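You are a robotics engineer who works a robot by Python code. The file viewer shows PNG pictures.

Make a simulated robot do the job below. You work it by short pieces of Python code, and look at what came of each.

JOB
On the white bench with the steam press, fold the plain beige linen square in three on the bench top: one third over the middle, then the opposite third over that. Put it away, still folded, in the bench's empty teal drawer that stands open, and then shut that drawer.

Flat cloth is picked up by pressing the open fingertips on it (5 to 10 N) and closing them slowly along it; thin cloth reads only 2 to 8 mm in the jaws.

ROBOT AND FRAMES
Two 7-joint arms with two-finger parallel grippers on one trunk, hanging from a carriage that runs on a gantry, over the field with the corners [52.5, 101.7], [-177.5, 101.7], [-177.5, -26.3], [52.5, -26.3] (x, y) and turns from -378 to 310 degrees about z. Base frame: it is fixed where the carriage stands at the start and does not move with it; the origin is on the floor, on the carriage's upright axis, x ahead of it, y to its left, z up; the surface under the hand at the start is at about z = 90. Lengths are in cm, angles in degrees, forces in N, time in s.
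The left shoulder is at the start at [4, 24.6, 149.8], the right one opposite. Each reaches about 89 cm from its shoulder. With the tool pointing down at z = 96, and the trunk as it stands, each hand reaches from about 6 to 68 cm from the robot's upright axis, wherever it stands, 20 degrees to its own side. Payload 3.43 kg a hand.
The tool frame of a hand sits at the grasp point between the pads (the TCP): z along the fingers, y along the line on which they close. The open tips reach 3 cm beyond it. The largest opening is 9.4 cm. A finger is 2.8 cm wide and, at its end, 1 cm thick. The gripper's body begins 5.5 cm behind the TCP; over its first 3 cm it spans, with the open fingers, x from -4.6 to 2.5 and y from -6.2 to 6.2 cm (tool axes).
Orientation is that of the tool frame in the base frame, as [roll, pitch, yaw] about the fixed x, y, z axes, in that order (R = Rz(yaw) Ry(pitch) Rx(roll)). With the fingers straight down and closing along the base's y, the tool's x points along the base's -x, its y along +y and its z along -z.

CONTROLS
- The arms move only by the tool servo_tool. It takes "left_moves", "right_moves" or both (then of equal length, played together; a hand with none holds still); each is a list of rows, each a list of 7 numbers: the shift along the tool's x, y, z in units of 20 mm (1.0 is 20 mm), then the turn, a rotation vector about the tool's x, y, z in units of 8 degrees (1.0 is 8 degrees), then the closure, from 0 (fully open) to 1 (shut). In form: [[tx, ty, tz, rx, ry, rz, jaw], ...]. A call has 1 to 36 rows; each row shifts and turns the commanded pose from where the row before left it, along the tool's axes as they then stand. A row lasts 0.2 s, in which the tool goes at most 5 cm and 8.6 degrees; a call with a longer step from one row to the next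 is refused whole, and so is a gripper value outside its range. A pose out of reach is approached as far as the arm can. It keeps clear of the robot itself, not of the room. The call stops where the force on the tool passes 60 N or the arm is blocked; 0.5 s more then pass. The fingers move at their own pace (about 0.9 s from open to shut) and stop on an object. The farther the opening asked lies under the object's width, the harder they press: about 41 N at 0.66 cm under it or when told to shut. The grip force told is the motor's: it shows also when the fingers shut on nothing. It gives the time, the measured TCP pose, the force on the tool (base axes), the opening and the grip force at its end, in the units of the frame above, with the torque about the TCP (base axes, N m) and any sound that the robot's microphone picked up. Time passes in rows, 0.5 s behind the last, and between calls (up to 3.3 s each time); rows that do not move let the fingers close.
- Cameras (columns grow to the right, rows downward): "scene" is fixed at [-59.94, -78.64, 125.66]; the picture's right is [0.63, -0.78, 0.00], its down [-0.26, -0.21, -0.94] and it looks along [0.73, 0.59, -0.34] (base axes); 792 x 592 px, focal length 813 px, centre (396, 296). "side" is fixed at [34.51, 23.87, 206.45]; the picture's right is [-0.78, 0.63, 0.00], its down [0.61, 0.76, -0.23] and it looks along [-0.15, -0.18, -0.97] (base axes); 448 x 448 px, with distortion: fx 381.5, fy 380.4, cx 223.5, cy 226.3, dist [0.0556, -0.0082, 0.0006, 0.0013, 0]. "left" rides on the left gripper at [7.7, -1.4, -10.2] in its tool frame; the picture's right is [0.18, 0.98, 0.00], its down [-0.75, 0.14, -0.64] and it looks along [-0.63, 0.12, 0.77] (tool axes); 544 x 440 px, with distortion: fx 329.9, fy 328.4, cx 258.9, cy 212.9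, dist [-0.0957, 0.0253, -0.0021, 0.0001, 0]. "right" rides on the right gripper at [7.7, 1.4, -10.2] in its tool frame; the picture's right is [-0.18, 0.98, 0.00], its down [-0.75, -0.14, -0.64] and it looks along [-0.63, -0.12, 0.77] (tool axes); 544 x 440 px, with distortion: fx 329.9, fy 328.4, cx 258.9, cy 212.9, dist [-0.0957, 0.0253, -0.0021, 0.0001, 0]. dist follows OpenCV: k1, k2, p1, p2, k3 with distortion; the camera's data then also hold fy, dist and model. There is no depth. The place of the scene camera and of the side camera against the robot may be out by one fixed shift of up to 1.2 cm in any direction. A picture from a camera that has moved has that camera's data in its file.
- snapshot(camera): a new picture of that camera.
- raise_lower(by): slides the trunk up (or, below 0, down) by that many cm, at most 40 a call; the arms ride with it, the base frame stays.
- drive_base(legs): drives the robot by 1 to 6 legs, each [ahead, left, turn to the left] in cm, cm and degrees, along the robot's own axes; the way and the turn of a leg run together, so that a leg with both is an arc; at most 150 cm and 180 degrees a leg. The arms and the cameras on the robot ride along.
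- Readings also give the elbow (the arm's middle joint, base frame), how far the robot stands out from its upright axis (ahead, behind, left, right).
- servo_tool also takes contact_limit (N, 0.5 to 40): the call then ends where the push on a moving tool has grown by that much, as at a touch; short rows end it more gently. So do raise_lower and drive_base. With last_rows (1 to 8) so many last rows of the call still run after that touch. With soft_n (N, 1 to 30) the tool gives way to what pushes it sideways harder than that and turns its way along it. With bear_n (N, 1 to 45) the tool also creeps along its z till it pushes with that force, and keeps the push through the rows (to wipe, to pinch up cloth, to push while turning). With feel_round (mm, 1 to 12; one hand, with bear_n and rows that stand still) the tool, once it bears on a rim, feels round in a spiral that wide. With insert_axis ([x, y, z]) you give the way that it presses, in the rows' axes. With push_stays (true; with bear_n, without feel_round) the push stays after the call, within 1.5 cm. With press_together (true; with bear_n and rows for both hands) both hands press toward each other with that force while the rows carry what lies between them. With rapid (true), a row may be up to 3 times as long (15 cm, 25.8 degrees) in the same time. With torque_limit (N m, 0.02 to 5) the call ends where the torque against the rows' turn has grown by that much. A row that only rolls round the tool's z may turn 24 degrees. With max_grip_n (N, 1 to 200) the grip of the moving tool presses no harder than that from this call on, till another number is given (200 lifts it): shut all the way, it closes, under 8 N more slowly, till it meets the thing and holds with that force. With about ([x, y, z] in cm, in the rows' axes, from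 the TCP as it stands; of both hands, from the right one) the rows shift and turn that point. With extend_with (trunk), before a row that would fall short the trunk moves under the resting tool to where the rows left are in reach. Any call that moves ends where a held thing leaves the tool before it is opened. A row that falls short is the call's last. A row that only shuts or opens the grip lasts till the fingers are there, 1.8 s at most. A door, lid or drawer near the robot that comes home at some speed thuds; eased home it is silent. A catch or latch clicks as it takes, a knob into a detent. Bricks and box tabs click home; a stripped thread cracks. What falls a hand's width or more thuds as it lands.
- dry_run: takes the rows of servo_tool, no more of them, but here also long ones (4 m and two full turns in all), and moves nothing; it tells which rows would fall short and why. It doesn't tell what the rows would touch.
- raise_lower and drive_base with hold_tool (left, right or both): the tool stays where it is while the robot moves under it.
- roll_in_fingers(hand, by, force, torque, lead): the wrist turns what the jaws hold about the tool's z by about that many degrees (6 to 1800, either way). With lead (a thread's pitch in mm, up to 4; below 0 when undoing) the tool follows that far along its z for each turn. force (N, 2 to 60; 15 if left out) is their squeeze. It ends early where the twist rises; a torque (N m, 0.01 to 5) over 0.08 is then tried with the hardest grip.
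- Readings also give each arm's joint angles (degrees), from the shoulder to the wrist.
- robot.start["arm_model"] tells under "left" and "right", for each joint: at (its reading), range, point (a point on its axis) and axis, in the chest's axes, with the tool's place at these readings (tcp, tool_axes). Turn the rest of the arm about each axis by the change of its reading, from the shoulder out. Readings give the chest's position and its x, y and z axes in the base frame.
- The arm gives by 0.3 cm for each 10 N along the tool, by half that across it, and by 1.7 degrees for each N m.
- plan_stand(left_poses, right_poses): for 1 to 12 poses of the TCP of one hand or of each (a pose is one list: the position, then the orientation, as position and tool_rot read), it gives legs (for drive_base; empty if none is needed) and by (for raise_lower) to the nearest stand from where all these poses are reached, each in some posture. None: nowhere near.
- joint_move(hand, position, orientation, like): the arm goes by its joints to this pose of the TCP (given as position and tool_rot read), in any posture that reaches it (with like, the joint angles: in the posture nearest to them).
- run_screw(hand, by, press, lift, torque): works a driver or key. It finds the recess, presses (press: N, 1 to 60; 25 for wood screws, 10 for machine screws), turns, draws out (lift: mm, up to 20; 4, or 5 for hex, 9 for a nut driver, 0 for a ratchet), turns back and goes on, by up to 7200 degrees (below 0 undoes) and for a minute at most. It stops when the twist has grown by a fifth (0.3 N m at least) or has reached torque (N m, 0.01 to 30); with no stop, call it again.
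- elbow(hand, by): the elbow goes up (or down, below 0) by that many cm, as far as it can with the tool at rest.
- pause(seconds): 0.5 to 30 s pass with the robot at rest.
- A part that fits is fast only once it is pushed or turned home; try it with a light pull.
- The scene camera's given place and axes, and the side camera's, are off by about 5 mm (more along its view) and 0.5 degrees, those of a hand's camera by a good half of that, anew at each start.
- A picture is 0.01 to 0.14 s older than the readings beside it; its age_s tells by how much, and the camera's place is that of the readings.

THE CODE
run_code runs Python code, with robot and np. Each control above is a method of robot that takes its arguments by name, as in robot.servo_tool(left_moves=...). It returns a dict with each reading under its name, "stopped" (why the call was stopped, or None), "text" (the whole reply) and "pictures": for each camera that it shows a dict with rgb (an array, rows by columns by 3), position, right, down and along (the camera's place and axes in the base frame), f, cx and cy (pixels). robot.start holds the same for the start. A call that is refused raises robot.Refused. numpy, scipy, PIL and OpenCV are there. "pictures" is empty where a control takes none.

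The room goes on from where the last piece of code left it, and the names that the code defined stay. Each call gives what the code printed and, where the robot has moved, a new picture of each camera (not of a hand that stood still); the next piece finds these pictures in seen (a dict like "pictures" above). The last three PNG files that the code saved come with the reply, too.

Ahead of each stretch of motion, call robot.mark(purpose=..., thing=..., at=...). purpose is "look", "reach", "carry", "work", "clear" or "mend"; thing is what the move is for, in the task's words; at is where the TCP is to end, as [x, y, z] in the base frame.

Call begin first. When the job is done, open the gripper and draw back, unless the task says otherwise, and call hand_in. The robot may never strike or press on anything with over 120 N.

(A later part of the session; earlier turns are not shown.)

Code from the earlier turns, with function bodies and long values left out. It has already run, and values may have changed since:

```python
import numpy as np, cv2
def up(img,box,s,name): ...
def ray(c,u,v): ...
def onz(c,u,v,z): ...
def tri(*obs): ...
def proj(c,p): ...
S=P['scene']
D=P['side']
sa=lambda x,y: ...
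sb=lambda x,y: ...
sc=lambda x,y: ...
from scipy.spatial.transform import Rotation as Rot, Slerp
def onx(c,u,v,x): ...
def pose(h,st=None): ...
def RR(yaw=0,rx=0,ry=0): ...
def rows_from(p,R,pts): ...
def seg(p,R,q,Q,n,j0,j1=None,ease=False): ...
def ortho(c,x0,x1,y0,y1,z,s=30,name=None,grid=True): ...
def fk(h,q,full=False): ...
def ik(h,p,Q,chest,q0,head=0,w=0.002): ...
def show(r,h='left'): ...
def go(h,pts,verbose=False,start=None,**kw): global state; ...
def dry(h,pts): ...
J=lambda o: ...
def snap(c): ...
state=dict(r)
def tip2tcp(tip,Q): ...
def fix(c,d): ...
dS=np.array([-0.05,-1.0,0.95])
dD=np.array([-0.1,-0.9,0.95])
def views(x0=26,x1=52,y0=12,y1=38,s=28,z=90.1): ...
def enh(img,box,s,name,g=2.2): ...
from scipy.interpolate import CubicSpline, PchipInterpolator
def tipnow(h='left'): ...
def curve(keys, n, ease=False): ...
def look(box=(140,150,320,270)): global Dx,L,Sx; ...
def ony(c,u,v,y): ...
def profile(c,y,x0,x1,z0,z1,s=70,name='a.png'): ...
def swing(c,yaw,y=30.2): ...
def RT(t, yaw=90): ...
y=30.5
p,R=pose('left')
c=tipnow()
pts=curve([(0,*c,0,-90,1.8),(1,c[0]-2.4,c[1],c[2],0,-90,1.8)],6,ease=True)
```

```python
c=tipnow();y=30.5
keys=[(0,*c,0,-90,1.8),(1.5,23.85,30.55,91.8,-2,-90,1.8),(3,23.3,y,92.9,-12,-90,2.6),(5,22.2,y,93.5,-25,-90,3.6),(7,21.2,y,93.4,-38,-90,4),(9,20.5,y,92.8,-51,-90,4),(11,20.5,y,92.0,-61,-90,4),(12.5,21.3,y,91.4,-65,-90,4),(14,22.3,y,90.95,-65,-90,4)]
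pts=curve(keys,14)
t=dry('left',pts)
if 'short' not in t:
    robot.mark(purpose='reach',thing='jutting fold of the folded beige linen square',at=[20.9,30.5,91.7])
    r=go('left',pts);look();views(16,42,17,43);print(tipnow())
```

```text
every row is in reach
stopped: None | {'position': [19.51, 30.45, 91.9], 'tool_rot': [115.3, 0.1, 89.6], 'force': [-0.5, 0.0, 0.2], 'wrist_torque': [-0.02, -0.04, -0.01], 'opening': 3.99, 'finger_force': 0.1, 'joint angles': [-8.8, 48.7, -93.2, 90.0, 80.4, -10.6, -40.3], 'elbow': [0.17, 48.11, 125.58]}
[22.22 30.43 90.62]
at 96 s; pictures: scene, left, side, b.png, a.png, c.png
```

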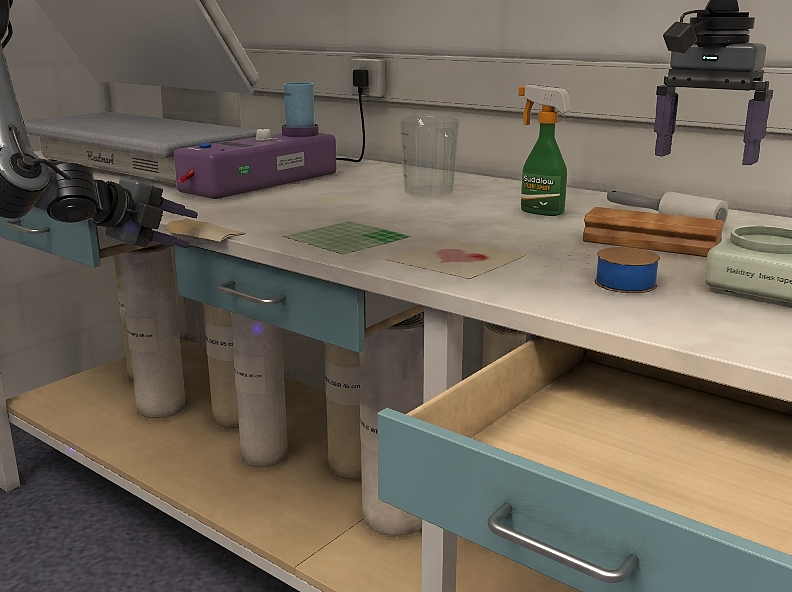

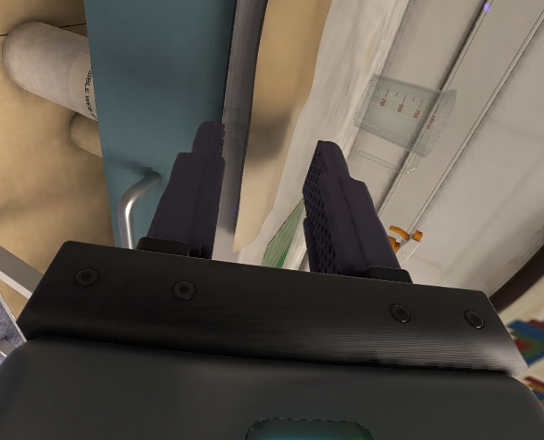

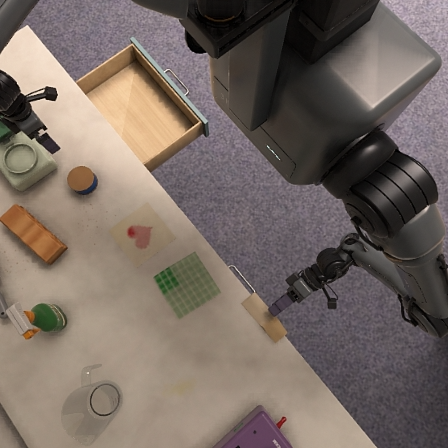

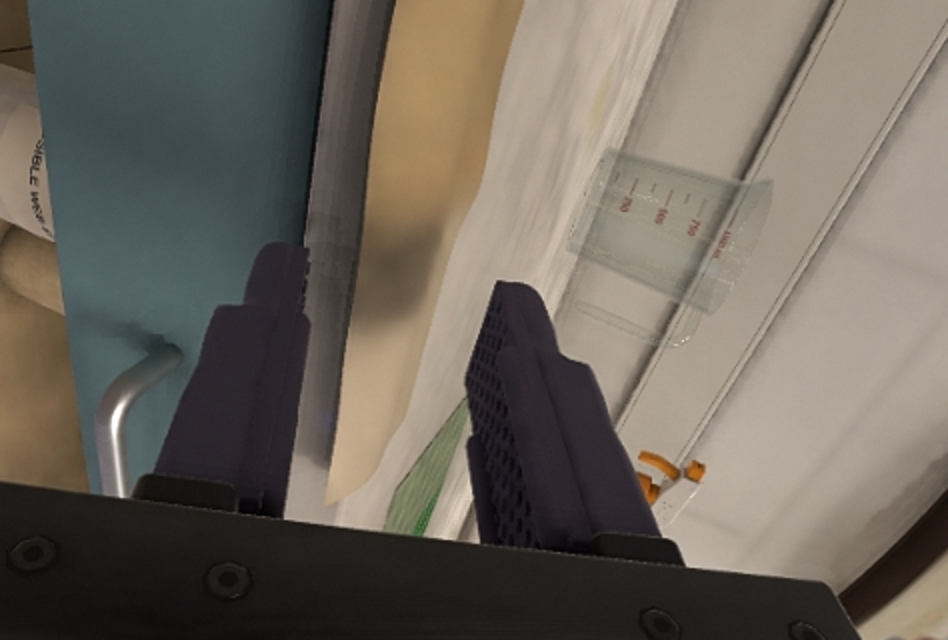

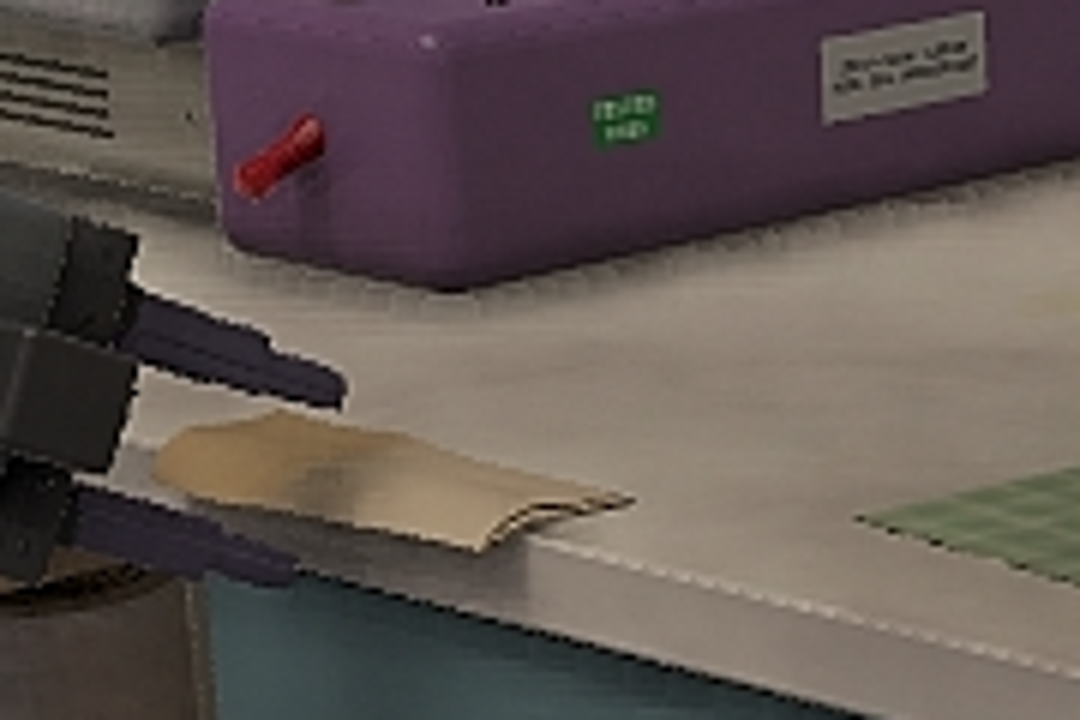

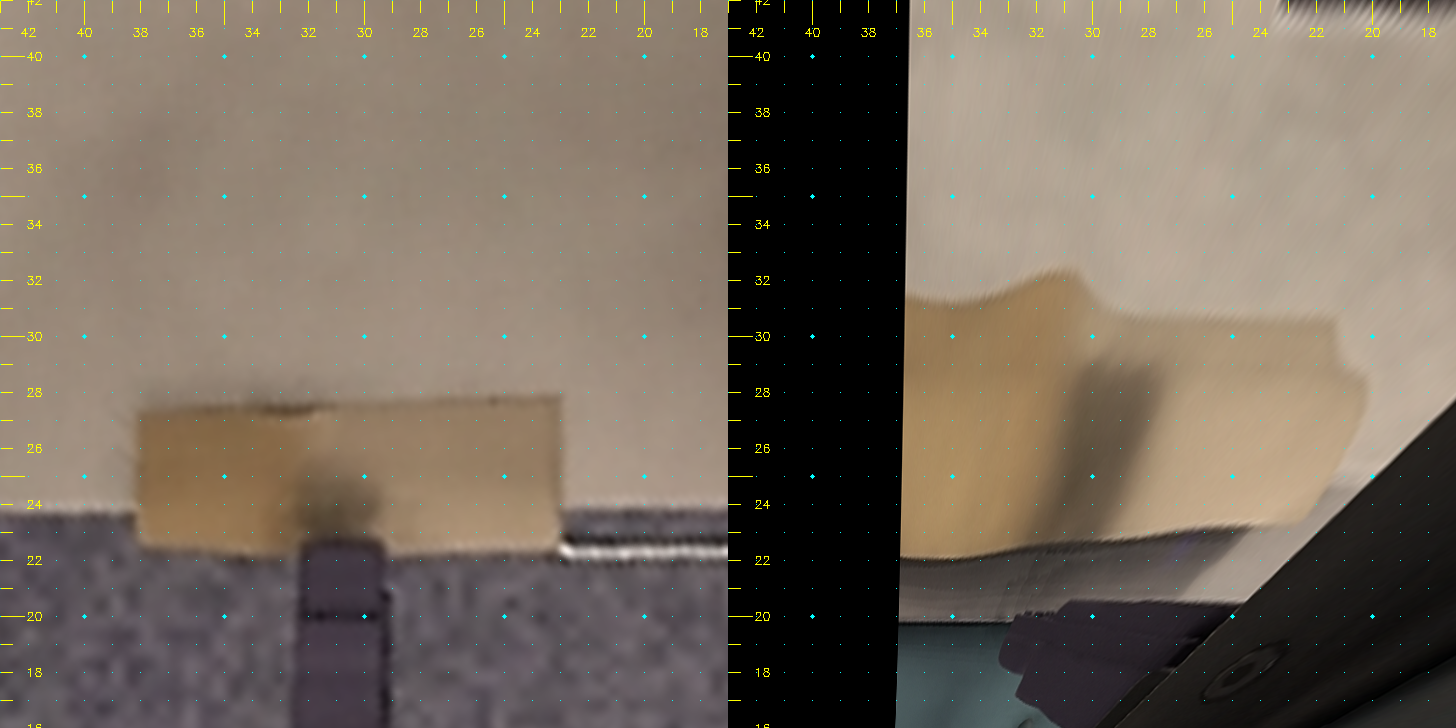

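```python
c=tipnow();y=30.48
keys=[(0,*c,-64.7,-90.3,4.0),(1,22.8,y,90.5,-65,-90,3.9),(2,23.35,y,90.42,-65,-90,3.7),(3,23.6,y,90.42,-65,-90,3.0),(4,23.6,y,90.42,-65,-90,2.0),(5,23.6,y,90.42,-65,-90,1.0),(6,23.6,y,90.42,-65,-90,0),(7,23.6,y,90.42,-65,-90,0)]
r=go('left',curve(keys,7));look();views(16,42,17,43);print(tipnow())
```

```text
stopped: None | {'position': [20.85, 30.65, 91.76], 'tool_rot': [115.0, -0.4, 90.2], 'force': [0.1, -0.8, 0.0], 'wrist_torque': [-0.01, -0.03, 0.0], 'opening': 0.15, 'finger_force': 41.1, 'joint angles': [-11.8, 48.4, -86.1, 90.4, 76.5, -9.0, -41.4], 'elbow': [-1.06, 47.94, 125.11]}
[23.57 30.67 90.49]
at 99 s; pictures: scene, left, side, b.png, a.png, c.png
```

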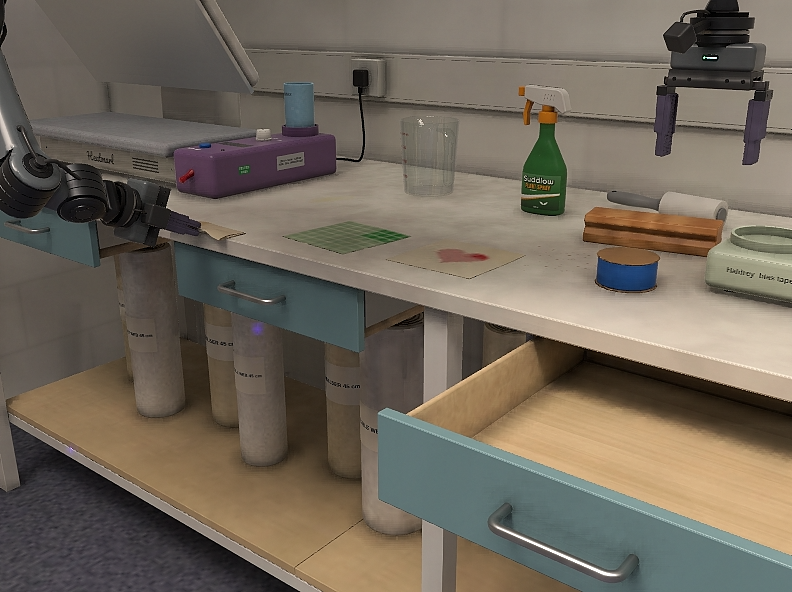

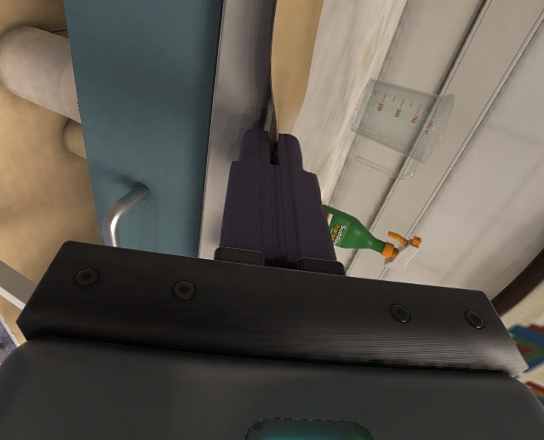

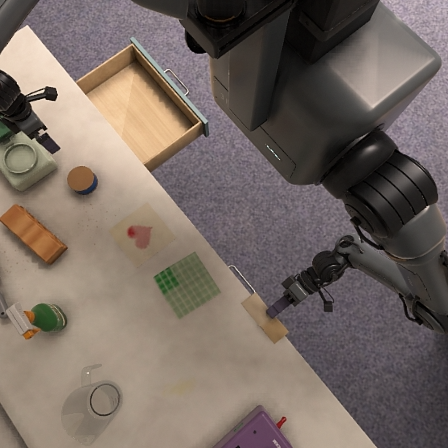

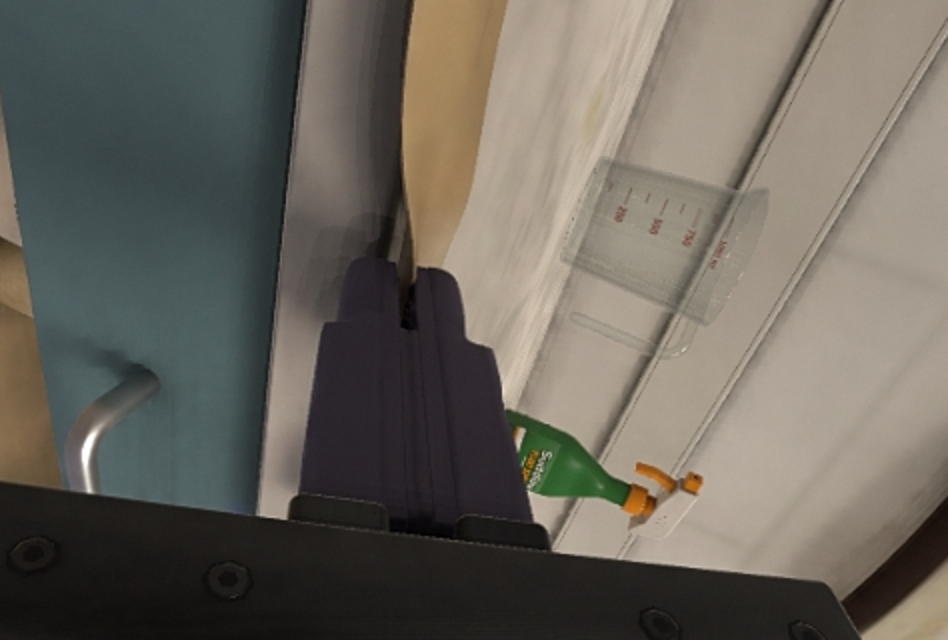

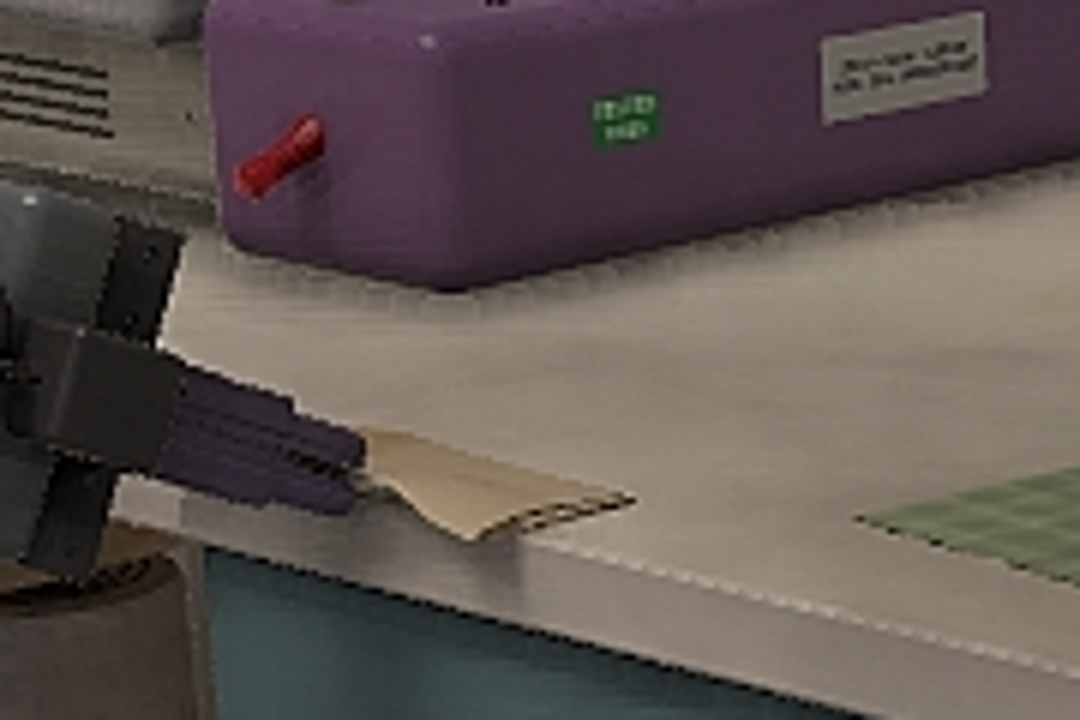

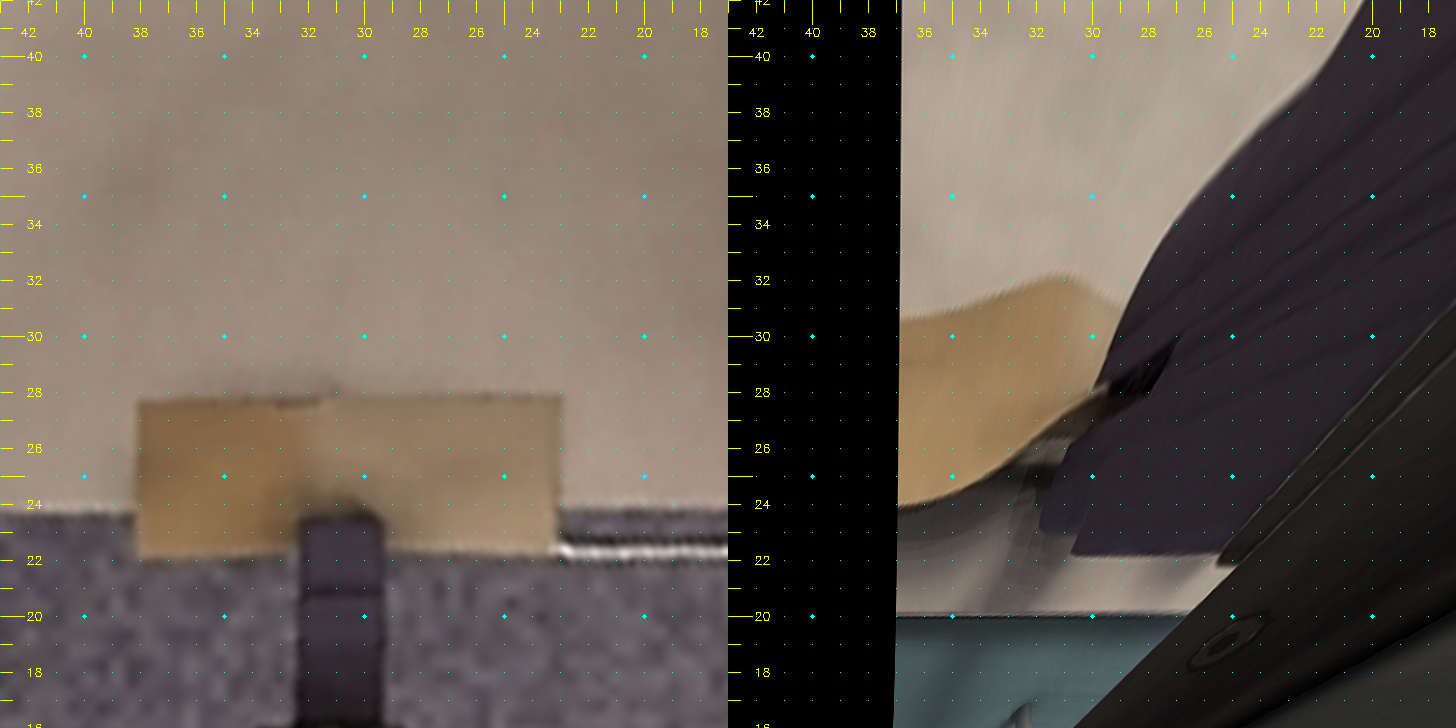

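```python
robot.mark(purpose='carry',thing='folded beige linen square to the open teal drawer',at=[11,-55,80.5])
c=tipnow();y=c[1]
keys=[(0,*c,-65,-90,0),(1,23.7,y,91.3,-63,-90,0),(2,24.1,y,92.6,-59,-90,0),(3,24.9,y,94.2,-55,-90,0),(4,25.7,y,96.0,-52,-90,0),(5,26.2,y,97.8,-50,-90,0),(6,26.3,y,99,-50,-90,0)]
pts=curve(keys,10)
t=dry('left',pts)
if 'short' not in t:
    r=go('left',pts);look((140,130,320,250));views(16,42,17,43);print(tipnow())
```

```text
every row is in reach
stopped: None | {'position': [24.01, 30.7, 101.04], 'tool_rot': [129.8, 0.4, 90.1], 'force': [-0.2, 0.4, 0.9], 'wrist_torque': [0.03, 0.0, 0.0], 'opening': 0.15, 'finger_force': 41.0, 'joint angles': [-11.2, 67.1, -79.8, 123.1, 63.5, -28.3, -49.9], 'elbow': [1.46, 54.54, 133.85]}
[26.31 30.69 99.12]
at 101 s; pictures: scene, left, side, b.png, a.png, c.png
```

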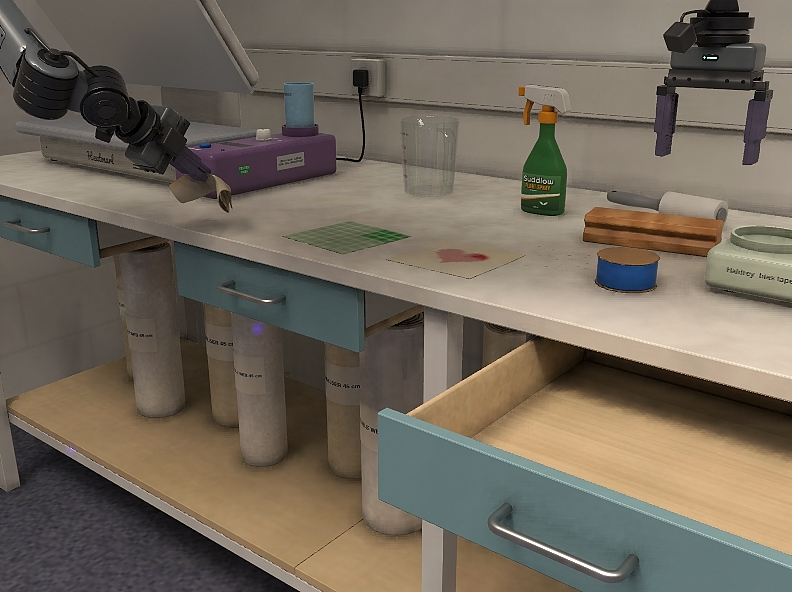

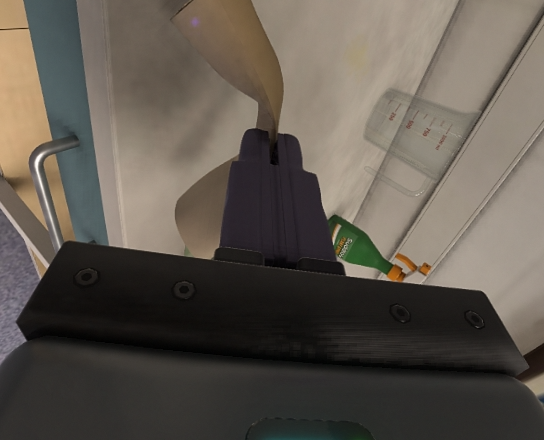

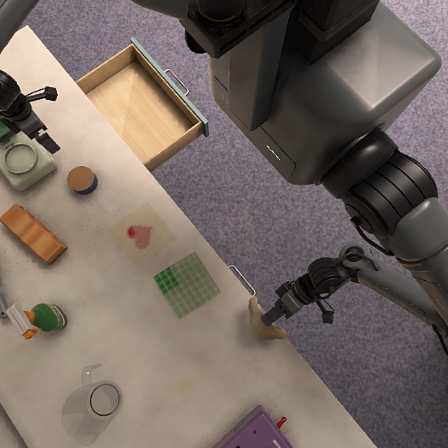

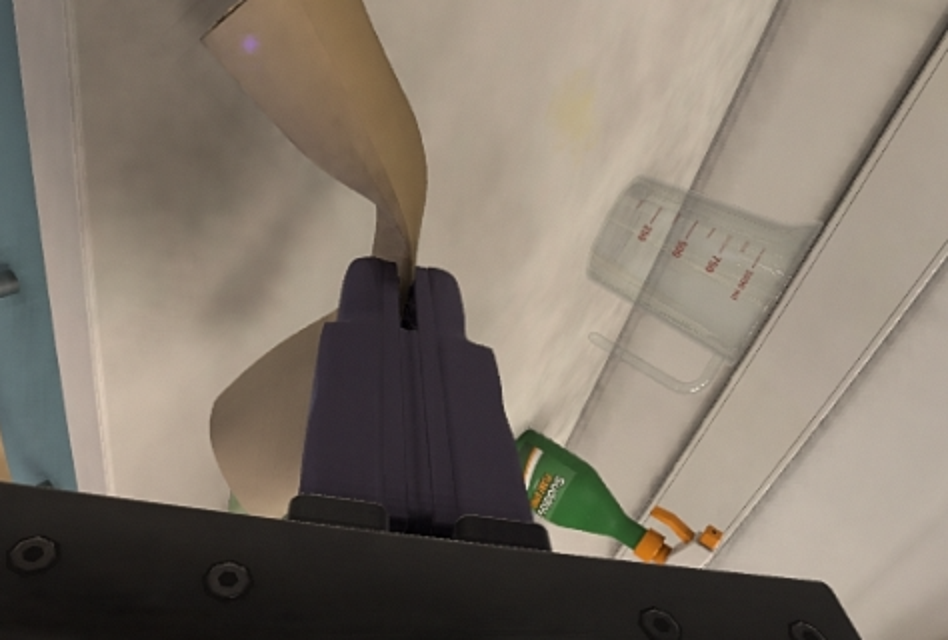

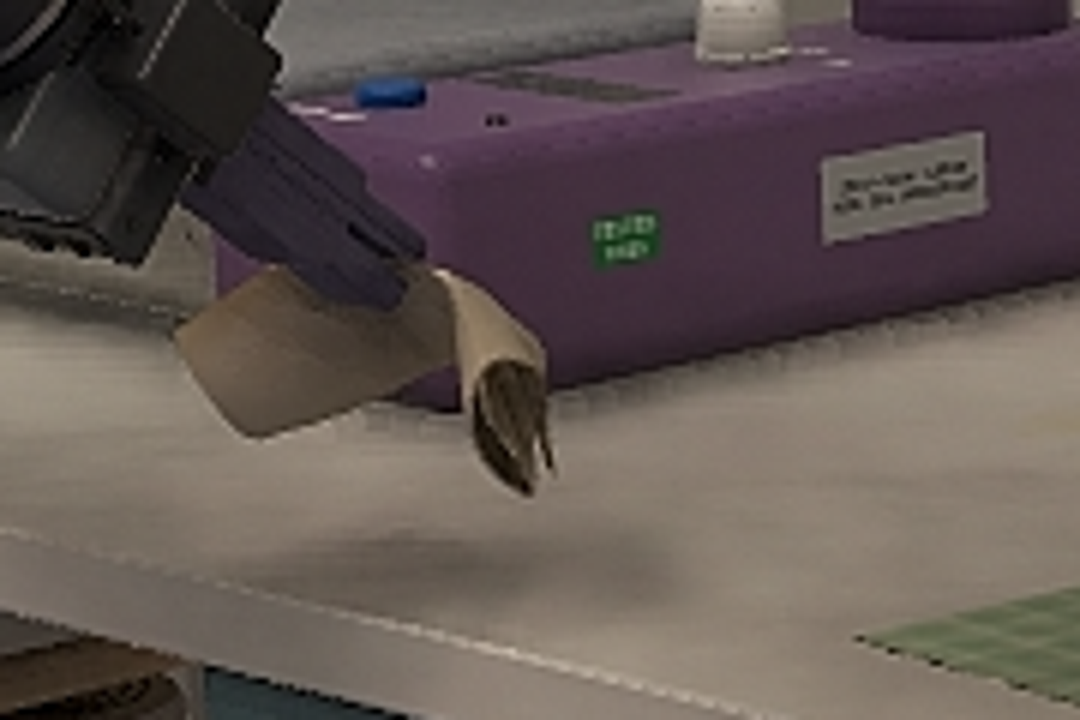

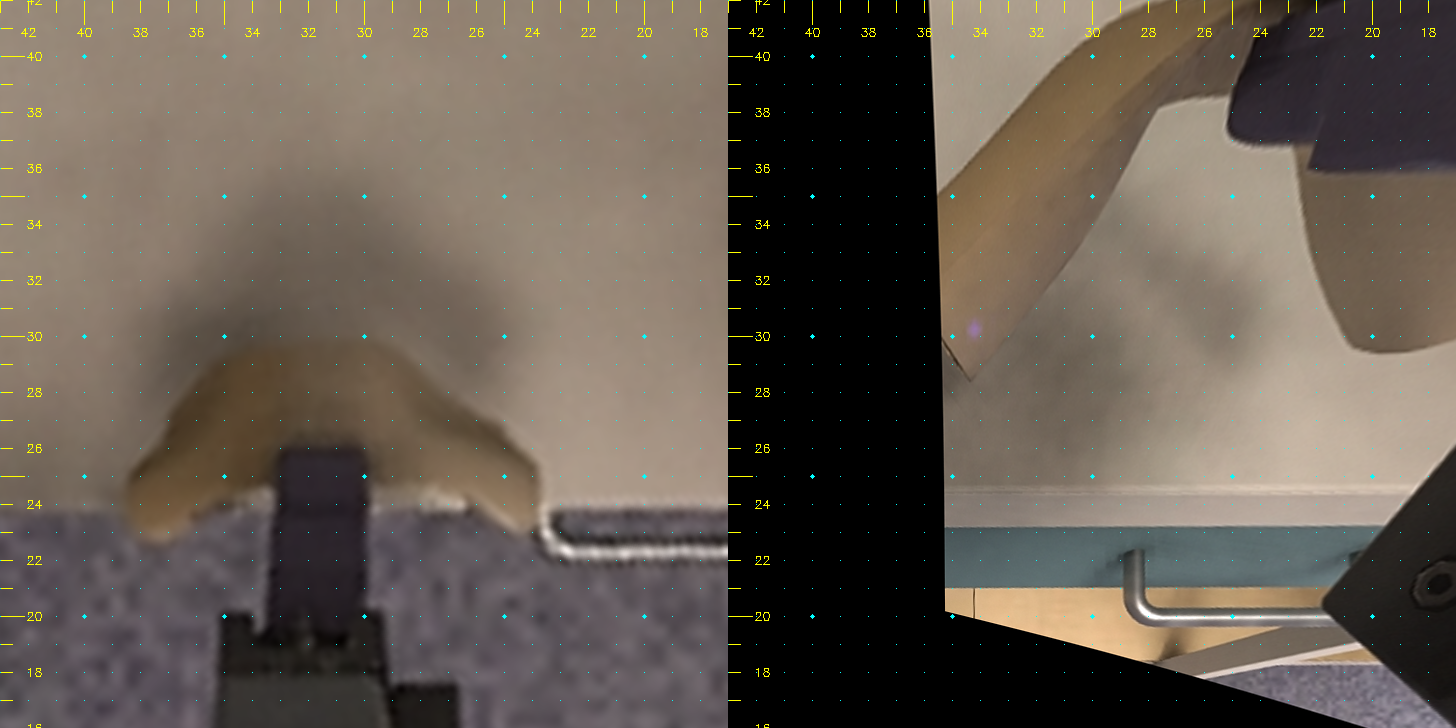

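```python
S0=fix(S,dS);D0=fix(D,dD)
print('front top corners',tri((S0,379,413),(D0,*sc(838,562))),onz(D0,*sc(467,135),86.95))
print('handle',tri((S0,494,524),(D0,*sc(742,410))),tri((S0,615,577),(D0,*sc(643,297))))
print('rim',[onz(D0,*sc(*p),86) for p in [(465,170),(805,560),(185,360),(525,768)]])
for z in (76.5,77.2,78): print('floor',z,[onz(D0,*sc(*p),z) for p in [(482,252),(228,422)]],onz(S0,476,437,z),onz(S0,583,361,z))
ortho(D0,-12,30,-80,-25,86,16,'a.png')
up(S['rgb'],(360,320,792,592),2,'b.png')
def RW(az,lean):  # fingers point toward azimuth az, leaning by lean from the vertical; camera on their left
    return Rot.from_euler('z',az,degrees=True)*RR(-90,ry=-lean)
for (cx,cy,hd) in [(-19.7,-15,-90),(-22,-20,-60),(-25,-24,-60),(-22,-22,-70)]:
    print(cx,cy,hd);q=np.array(state['left_joint angles'])
    for n,tip,Q in [('over',(11,-52,97),RW(-90,50)),('touch',(11,-58,83),RW(-90,50)),('laid',(11,-52,78.5),RW(-90,50)),('out',(8,-46,92),RW(-70,45)),('front',(-7,-44,90),RW(-20,45)),('push0',(-3,-44,82),RW(0,50)),('push1',(10,-44,82),RW(0,50)),('push2',(25.2,-44,82),RW(0,50))]:
        q,e=ik('left',tip2tcp(tip,Q),Q,(cx,cy,149.8),q,hd,w=0.004);print('   ',n,q.round(0),round(e,2))
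```

```text
front top corners (array([ -2.7 , -31.66,  86.95]), [0.15, 0.15]) [ -2.67 -75.05  86.95]
handle (array([ -6.08, -47.73,  82.45]), [0.01, 0.01]) (array([ -6.08, -59.45,  82.58]), [0.09, 0.09])
rim [array([ -1.12, -73.58,  86.  ]), array([ -1.2 , -33.78,  86.  ]), array([ 23.48, -73.37,  86.  ]), array([ 23.19, -33.52,  86.  ])]
floor 76.5 [array([ -0.63, -74.47,  76.5 ]), array([ 23.09, -74.57,  76.5 ])] [ 14.91 -32.2   76.5 ] [ 43.78 -32.15  76.5 ]
floor 77.2 [array([ -0.44, -73.95,  77.2 ]), array([ 23.15, -74.05,  77.2 ])] [ 13.86 -32.86  77.2 ] [ 42.33 -32.81  77.2 ]
floor 78 [array([ -0.23, -73.35,  78.  ]), array([ 23.22, -73.46,  78.  ])] [ 12.67 -33.62  78.  ] [ 40.67 -33.57  78.  ]
-19.7 -15 -90
    over [  1.  64. -72. 115.  43. -36. -38.] 0.0
    touch [  7.  44. -72.  78.  32. -22. -28.] 0.0
    laid [  2.  39. -74.  70.  39. -16. -28.] 0.0
    out [ -8.  44. -71. 108.  66. -47. -51.] 0.01
    front [  30.   13. -106.   83.   41. -115.   32.] 0.02
    push0 [  18.    3.  -86.   53.   38. -104.   36.] 0.0
    push1 [  16.   22.  -83.   67.   41. -100.   31.] 0.0
    push2 [  6.  36. -65.  72.  36. -86.  25.] 0.0
-22 -20 -60
    over [ 18.  50. -74. 107.  11. -31. -42.] 0.01
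    touch [ 21.  28. -76.  68.  12. -13. -42.] 0.0
    laid [ 15.  28. -78.  63.  18.  -6. -43.] 0.0
    out [  5.  39. -75. 105.  39. -43. -53.] 0.0
    front [-15. -21. -52.  66.  84. -20. -71.] 0.01
    push0 [ 12. -23. -93.  17.  63. -77.   0.] 0.04
    push1 [ 17.  -3. -88.  41.  70. -77. -13.] 0.01
    push2 [ 18.  12. -72.  50.  55. -67. -12.] 0.0
-25 -24 -60
    over [ 16.  57. -74. 110.  13. -26. -41.] 0.01
    touch [ 19.  34. -76.  72.  13. -11. -41.] 0.0
    laid [ 13.  34. -78.  66.  19.  -3. -42.] 0.0
    out [  3.  47. -75. 108.  38. -39. -49.] 0.0
    front [-20. -13. -53.  77.  84. -21. -73.] 0.01
    push0 [  3. -23. -59.  24.  83. -41. -29.] 0.04
    push1 [  3.  -4. -56.  48.  80. -46. -39.] 0.0
    push2 [  6.   9. -45.  54.  63. -47. -36.] 0.0
-22 -22 -70
    over [  9.  59. -74. 113.  26. -30. -42.] 0.01
    touch [ 13.  38. -75.  77.  22. -16. -38.] 0.0
    laid [  8.  36. -77.  69.  28.  -8. -38.] 0.0
    out [ -3.  45. -74. 109.  52. -41. -53.] 0.0
    front [-22. -20. -44.  74.  84. -15. -71.] 0.01
    push0 [  7. -23. -69.  18.  82. -60. -18.] 0.05
    push1 [  0.  -8. -45.  48.  84. -41. -41.] 0.01
    push2 [  0.   7. -36.  58.  70. -45. -40.] 0.0
at 101 s; pictures: a.png, b.png
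```

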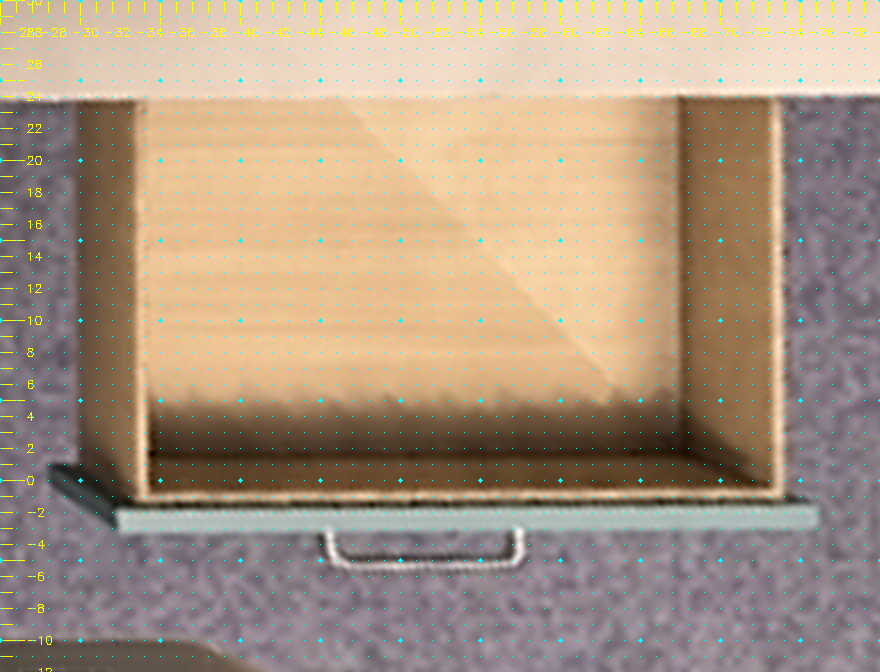

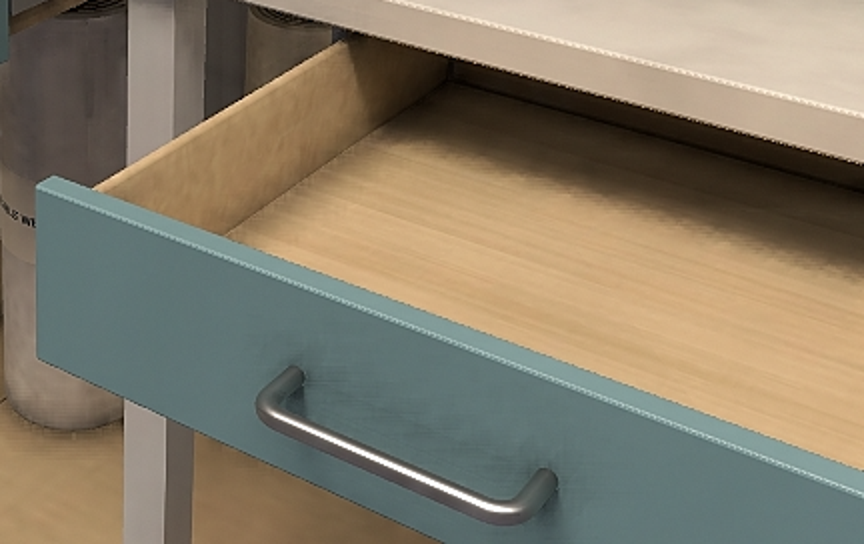

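```python
r=robot.drive_base(legs=[[-3.7,-27.3,-90]]);state=dict(r);print(r['text']);print(tipnow())
```

```text
clock: 105.5
left_position: [9.2, -40.19, 101.03]
left_tool_rot: [130.1, 0.1, -2.5]
left_force: [-1.0, 0.8, -0.1]
left_wrist_torque: [-0.01, 0.02, 0.0]
left_opening: 0.15
left_finger_force: 41.7
left_joint angles: [-11.2, 67.1, -79.8, 123.2, 63.4, -28.9, -50.1]
left_elbow: [34.4, -18.84, 133.95]
right_position: [-68.13, -54.38, 110.76]
right_tool_rot: [180.0, 0.0, 87.4]
right_force: [-0.1, 0.8, 0.6]
right_wrist_torque: [0.0, 0.02, 0.01]
right_opening: 9.4
right_finger_force: 0.0
right_joint angles: [45.0, 69.8, -54.6, 95.8, -83.7, -14.8, 110.5]
right_elbow: [-76.77, -27.58, 141.29]
trunk travel left (down, up): [-65.1, 13.0]
robot x, y, heading: [-20.46, -14.79, -92.5]
stands out: [47.6, 9.4, 61.9, 62.9]
chest position: [-20.35, -14.81, 149.8]
chest axes: [[-0.0452, -0.999, 0.0], [0.999, -0.0452, 0.0001], [-0.0001, 0.0, 1.0]]
cut short: leg 1
[  9.1  -42.48  99.1 ]
at 106 s; pictures: scene, right, left, side
```

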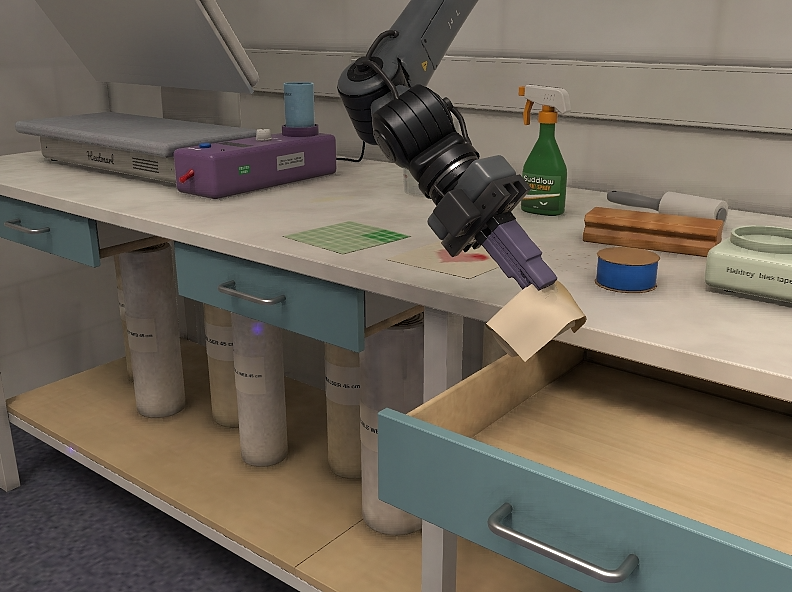

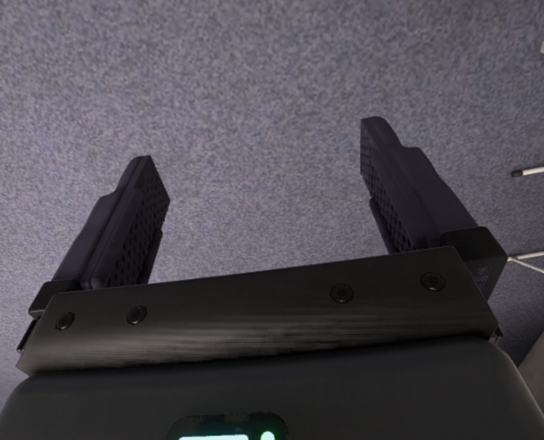

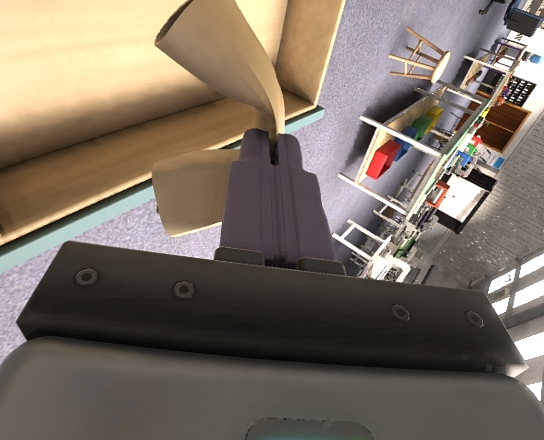

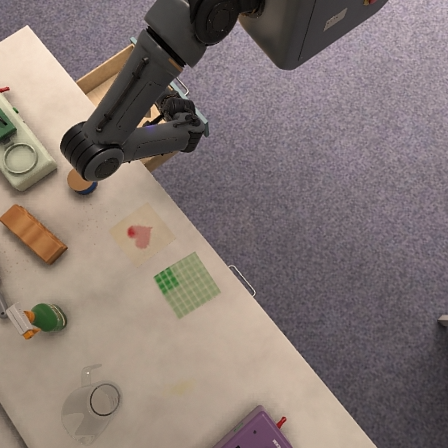

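```python
L=snap('left');Sx=snap('scene');Dx=snap('side')
up(Sx['rgb'],(460,240,620,380),6,'a.png')
up(L['rgb'],(120,0,360,260),4,'b.png')
Sf=fix(Sx,dS)
for n,a,b in [('near end, low corner',(524,361),(158,212)),('near end, crease corner',(486,323),(166,236)),('far end low',(574,331),(195,0)),('far end crease',(574,318),(156,41))]:
    print(n,tri((Sf,*a),(L,*b)))
```

```text
near end, low corner (array([  3.65, -42.45,  93.64]), [1.75, 1.75])
near end, crease corner (array([  4.32, -39.36,  96.64]), [0.18, 0.18])
far end low (array([ 14.61, -43.88,  93.48]), [0.32, 0.32])
far end crease (array([ 13.9 , -42.55,  94.39]), [1.82, 1.82])
at 106 s; pictures: a.png, b.png
```

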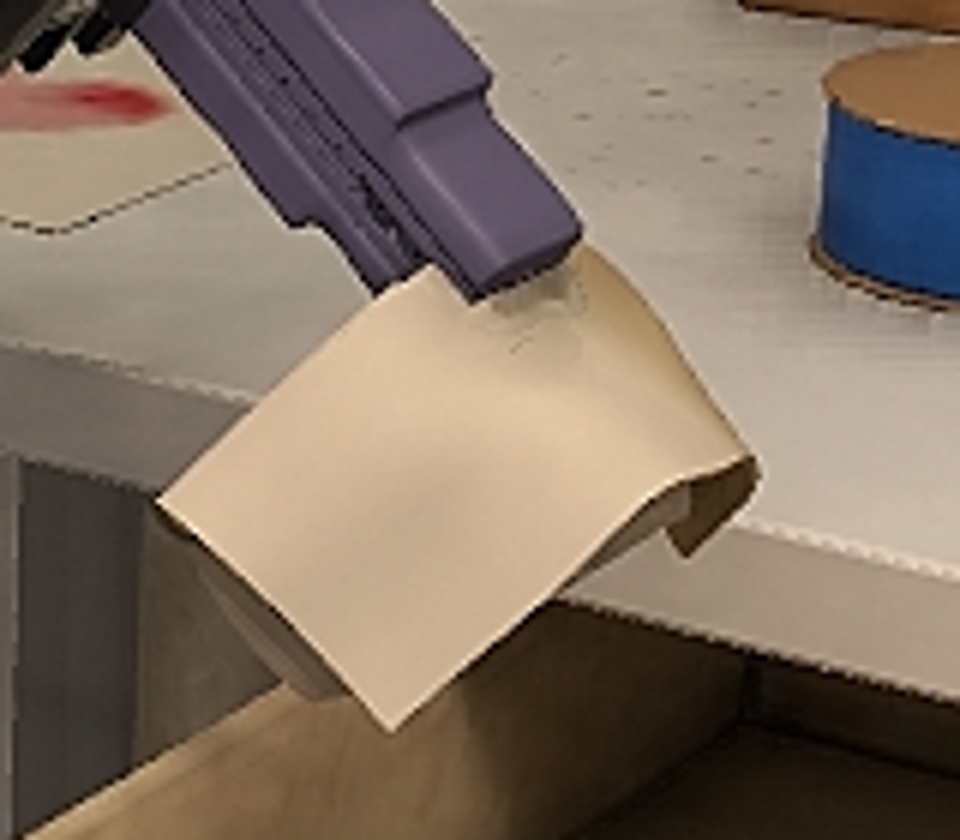

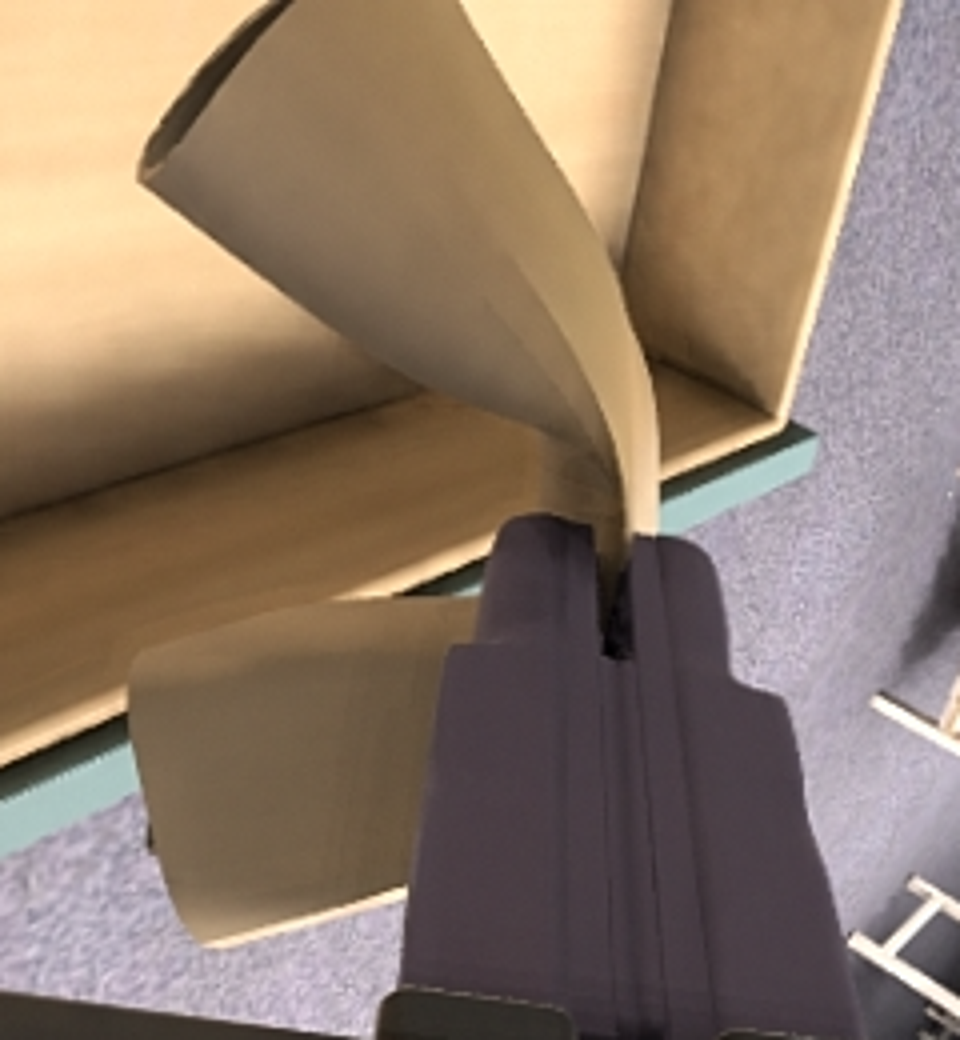

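```python
def curveW(keys,n,ease=False):
    # keys: (t, x,y,z of the tips, azimuth, lean, opening)
    K=np.array(keys,float);f=PchipInterpolator(K[:,0],K[:,1:],axis=0);out=[]
    for i in range(1,n+1):
        t=i/n
        if ease: t=0.5*t+0.5*(3*t*t-2*t**3)
        v=f(K[0,0]+t*(K[-1,0]-K[0,0]));Q=RW(v[3],v[4])
        out.append((tip2tcp(v[:3],Q),Q,float(np.clip(J(v[5]),0,1))))
    return out
c=tipnow()
inn=curveW([(0,*c,-92.5,50,0),(1,10.0,-51,97,-91.5,50,0),(2,10.7,-59,92.5,-90.5,50,0),(3,11,-63.5,88,-90,50,0),(3.6,11,-64,85.6,-90,50,0)],16,ease=True)
lay=curveW([(0,11,-64,85.6,-90,50,0),(1,11,-62.3,83.9,-90,50,0),(2,11,-59.5,82.0,-90,50,0),(3,11,-56.8,80.5,-90,50,0),(4,11,-54.5,79.6,-90,50,0)],12)
t=dry('left',inn+lay)
ch=np.array(state['chest position']);hd=state['robot x, y, heading'][2];q=np.array(state['left_joint angles'])
for p_,Q_,_ in (inn+lay)[3::4]:
    q,e=ik('left',p_,Q_,ch,q,hd,w=0.004);P_=Rot.from_euler('z',hd,degrees=True).apply(np.array(fk('left',q,True)[2]))+ch
    print(q.round(0),P_[3:6].round(0).tolist())
if 'short' not in t:
    r=go('left',inn);print(tipnow())
    L=snap('left');Sx=snap('scene');up(Sx['rgb'],(532,300,792,520),4,'a.png')
```

```text
every row is in reach
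[ -4.  66. -75. 118.  51. -34. -41.] [[34.0, -21.0, 133.0], [14.0, -25.0, 114.0], [10.0, -32.0, 112.0]]
[  5.  60. -70. 104.  34. -34. -30.] [[32.0, -24.0, 130.0], [15.0, -35.0, 110.0], [11.0, -41.0, 108.0]]
[ 10.  51. -68.  87.  26. -29. -25.] [[28.0, -26.0, 127.0], [14.0, -40.0, 106.0], [11.0, -46.0, 103.0]]
[ 11.  46. -69.  79.  25. -25. -25.] [[26.0, -27.0, 125.0], [14.0, -41.0, 103.0], [11.0, -47.0, 100.0]]
[  9.  44. -70.  76.  29. -22. -25.] [[25.0, -26.0, 124.0], [14.0, -38.0, 101.0], [11.0, -45.0, 97.0]]
[  5.  43. -72.  73.  34. -20. -26.] [[25.0, -24.0, 123.0], [13.0, -34.0, 99.0], [11.0, -41.0, 95.0]]
[  3.  42. -73.  72.  37. -18. -26.] [[24.0, -23.0, 123.0], [13.0, -31.0, 98.0], [11.0, -38.0, 94.0]]
stopped: None | {'position': [10.89, -61.9, 87.66], 'tool_rot': [130.0, -0.2, -0.1], 'force': [0.5, 0.4, -0.2], 'wrist_torque': [0.01, 0.04, 0.0], 'opening': 0.15, 'finger_force': 41.1, 'joint angles': [11.4, 46.1, -68.9, 79.2, 25.2, -24.9, -24.7], 'elbow': [26.35, -27.2, 124.98]}
[ 10.89 -64.2   85.73]
at 109 s; pictures: scene, left, side, a.png
```

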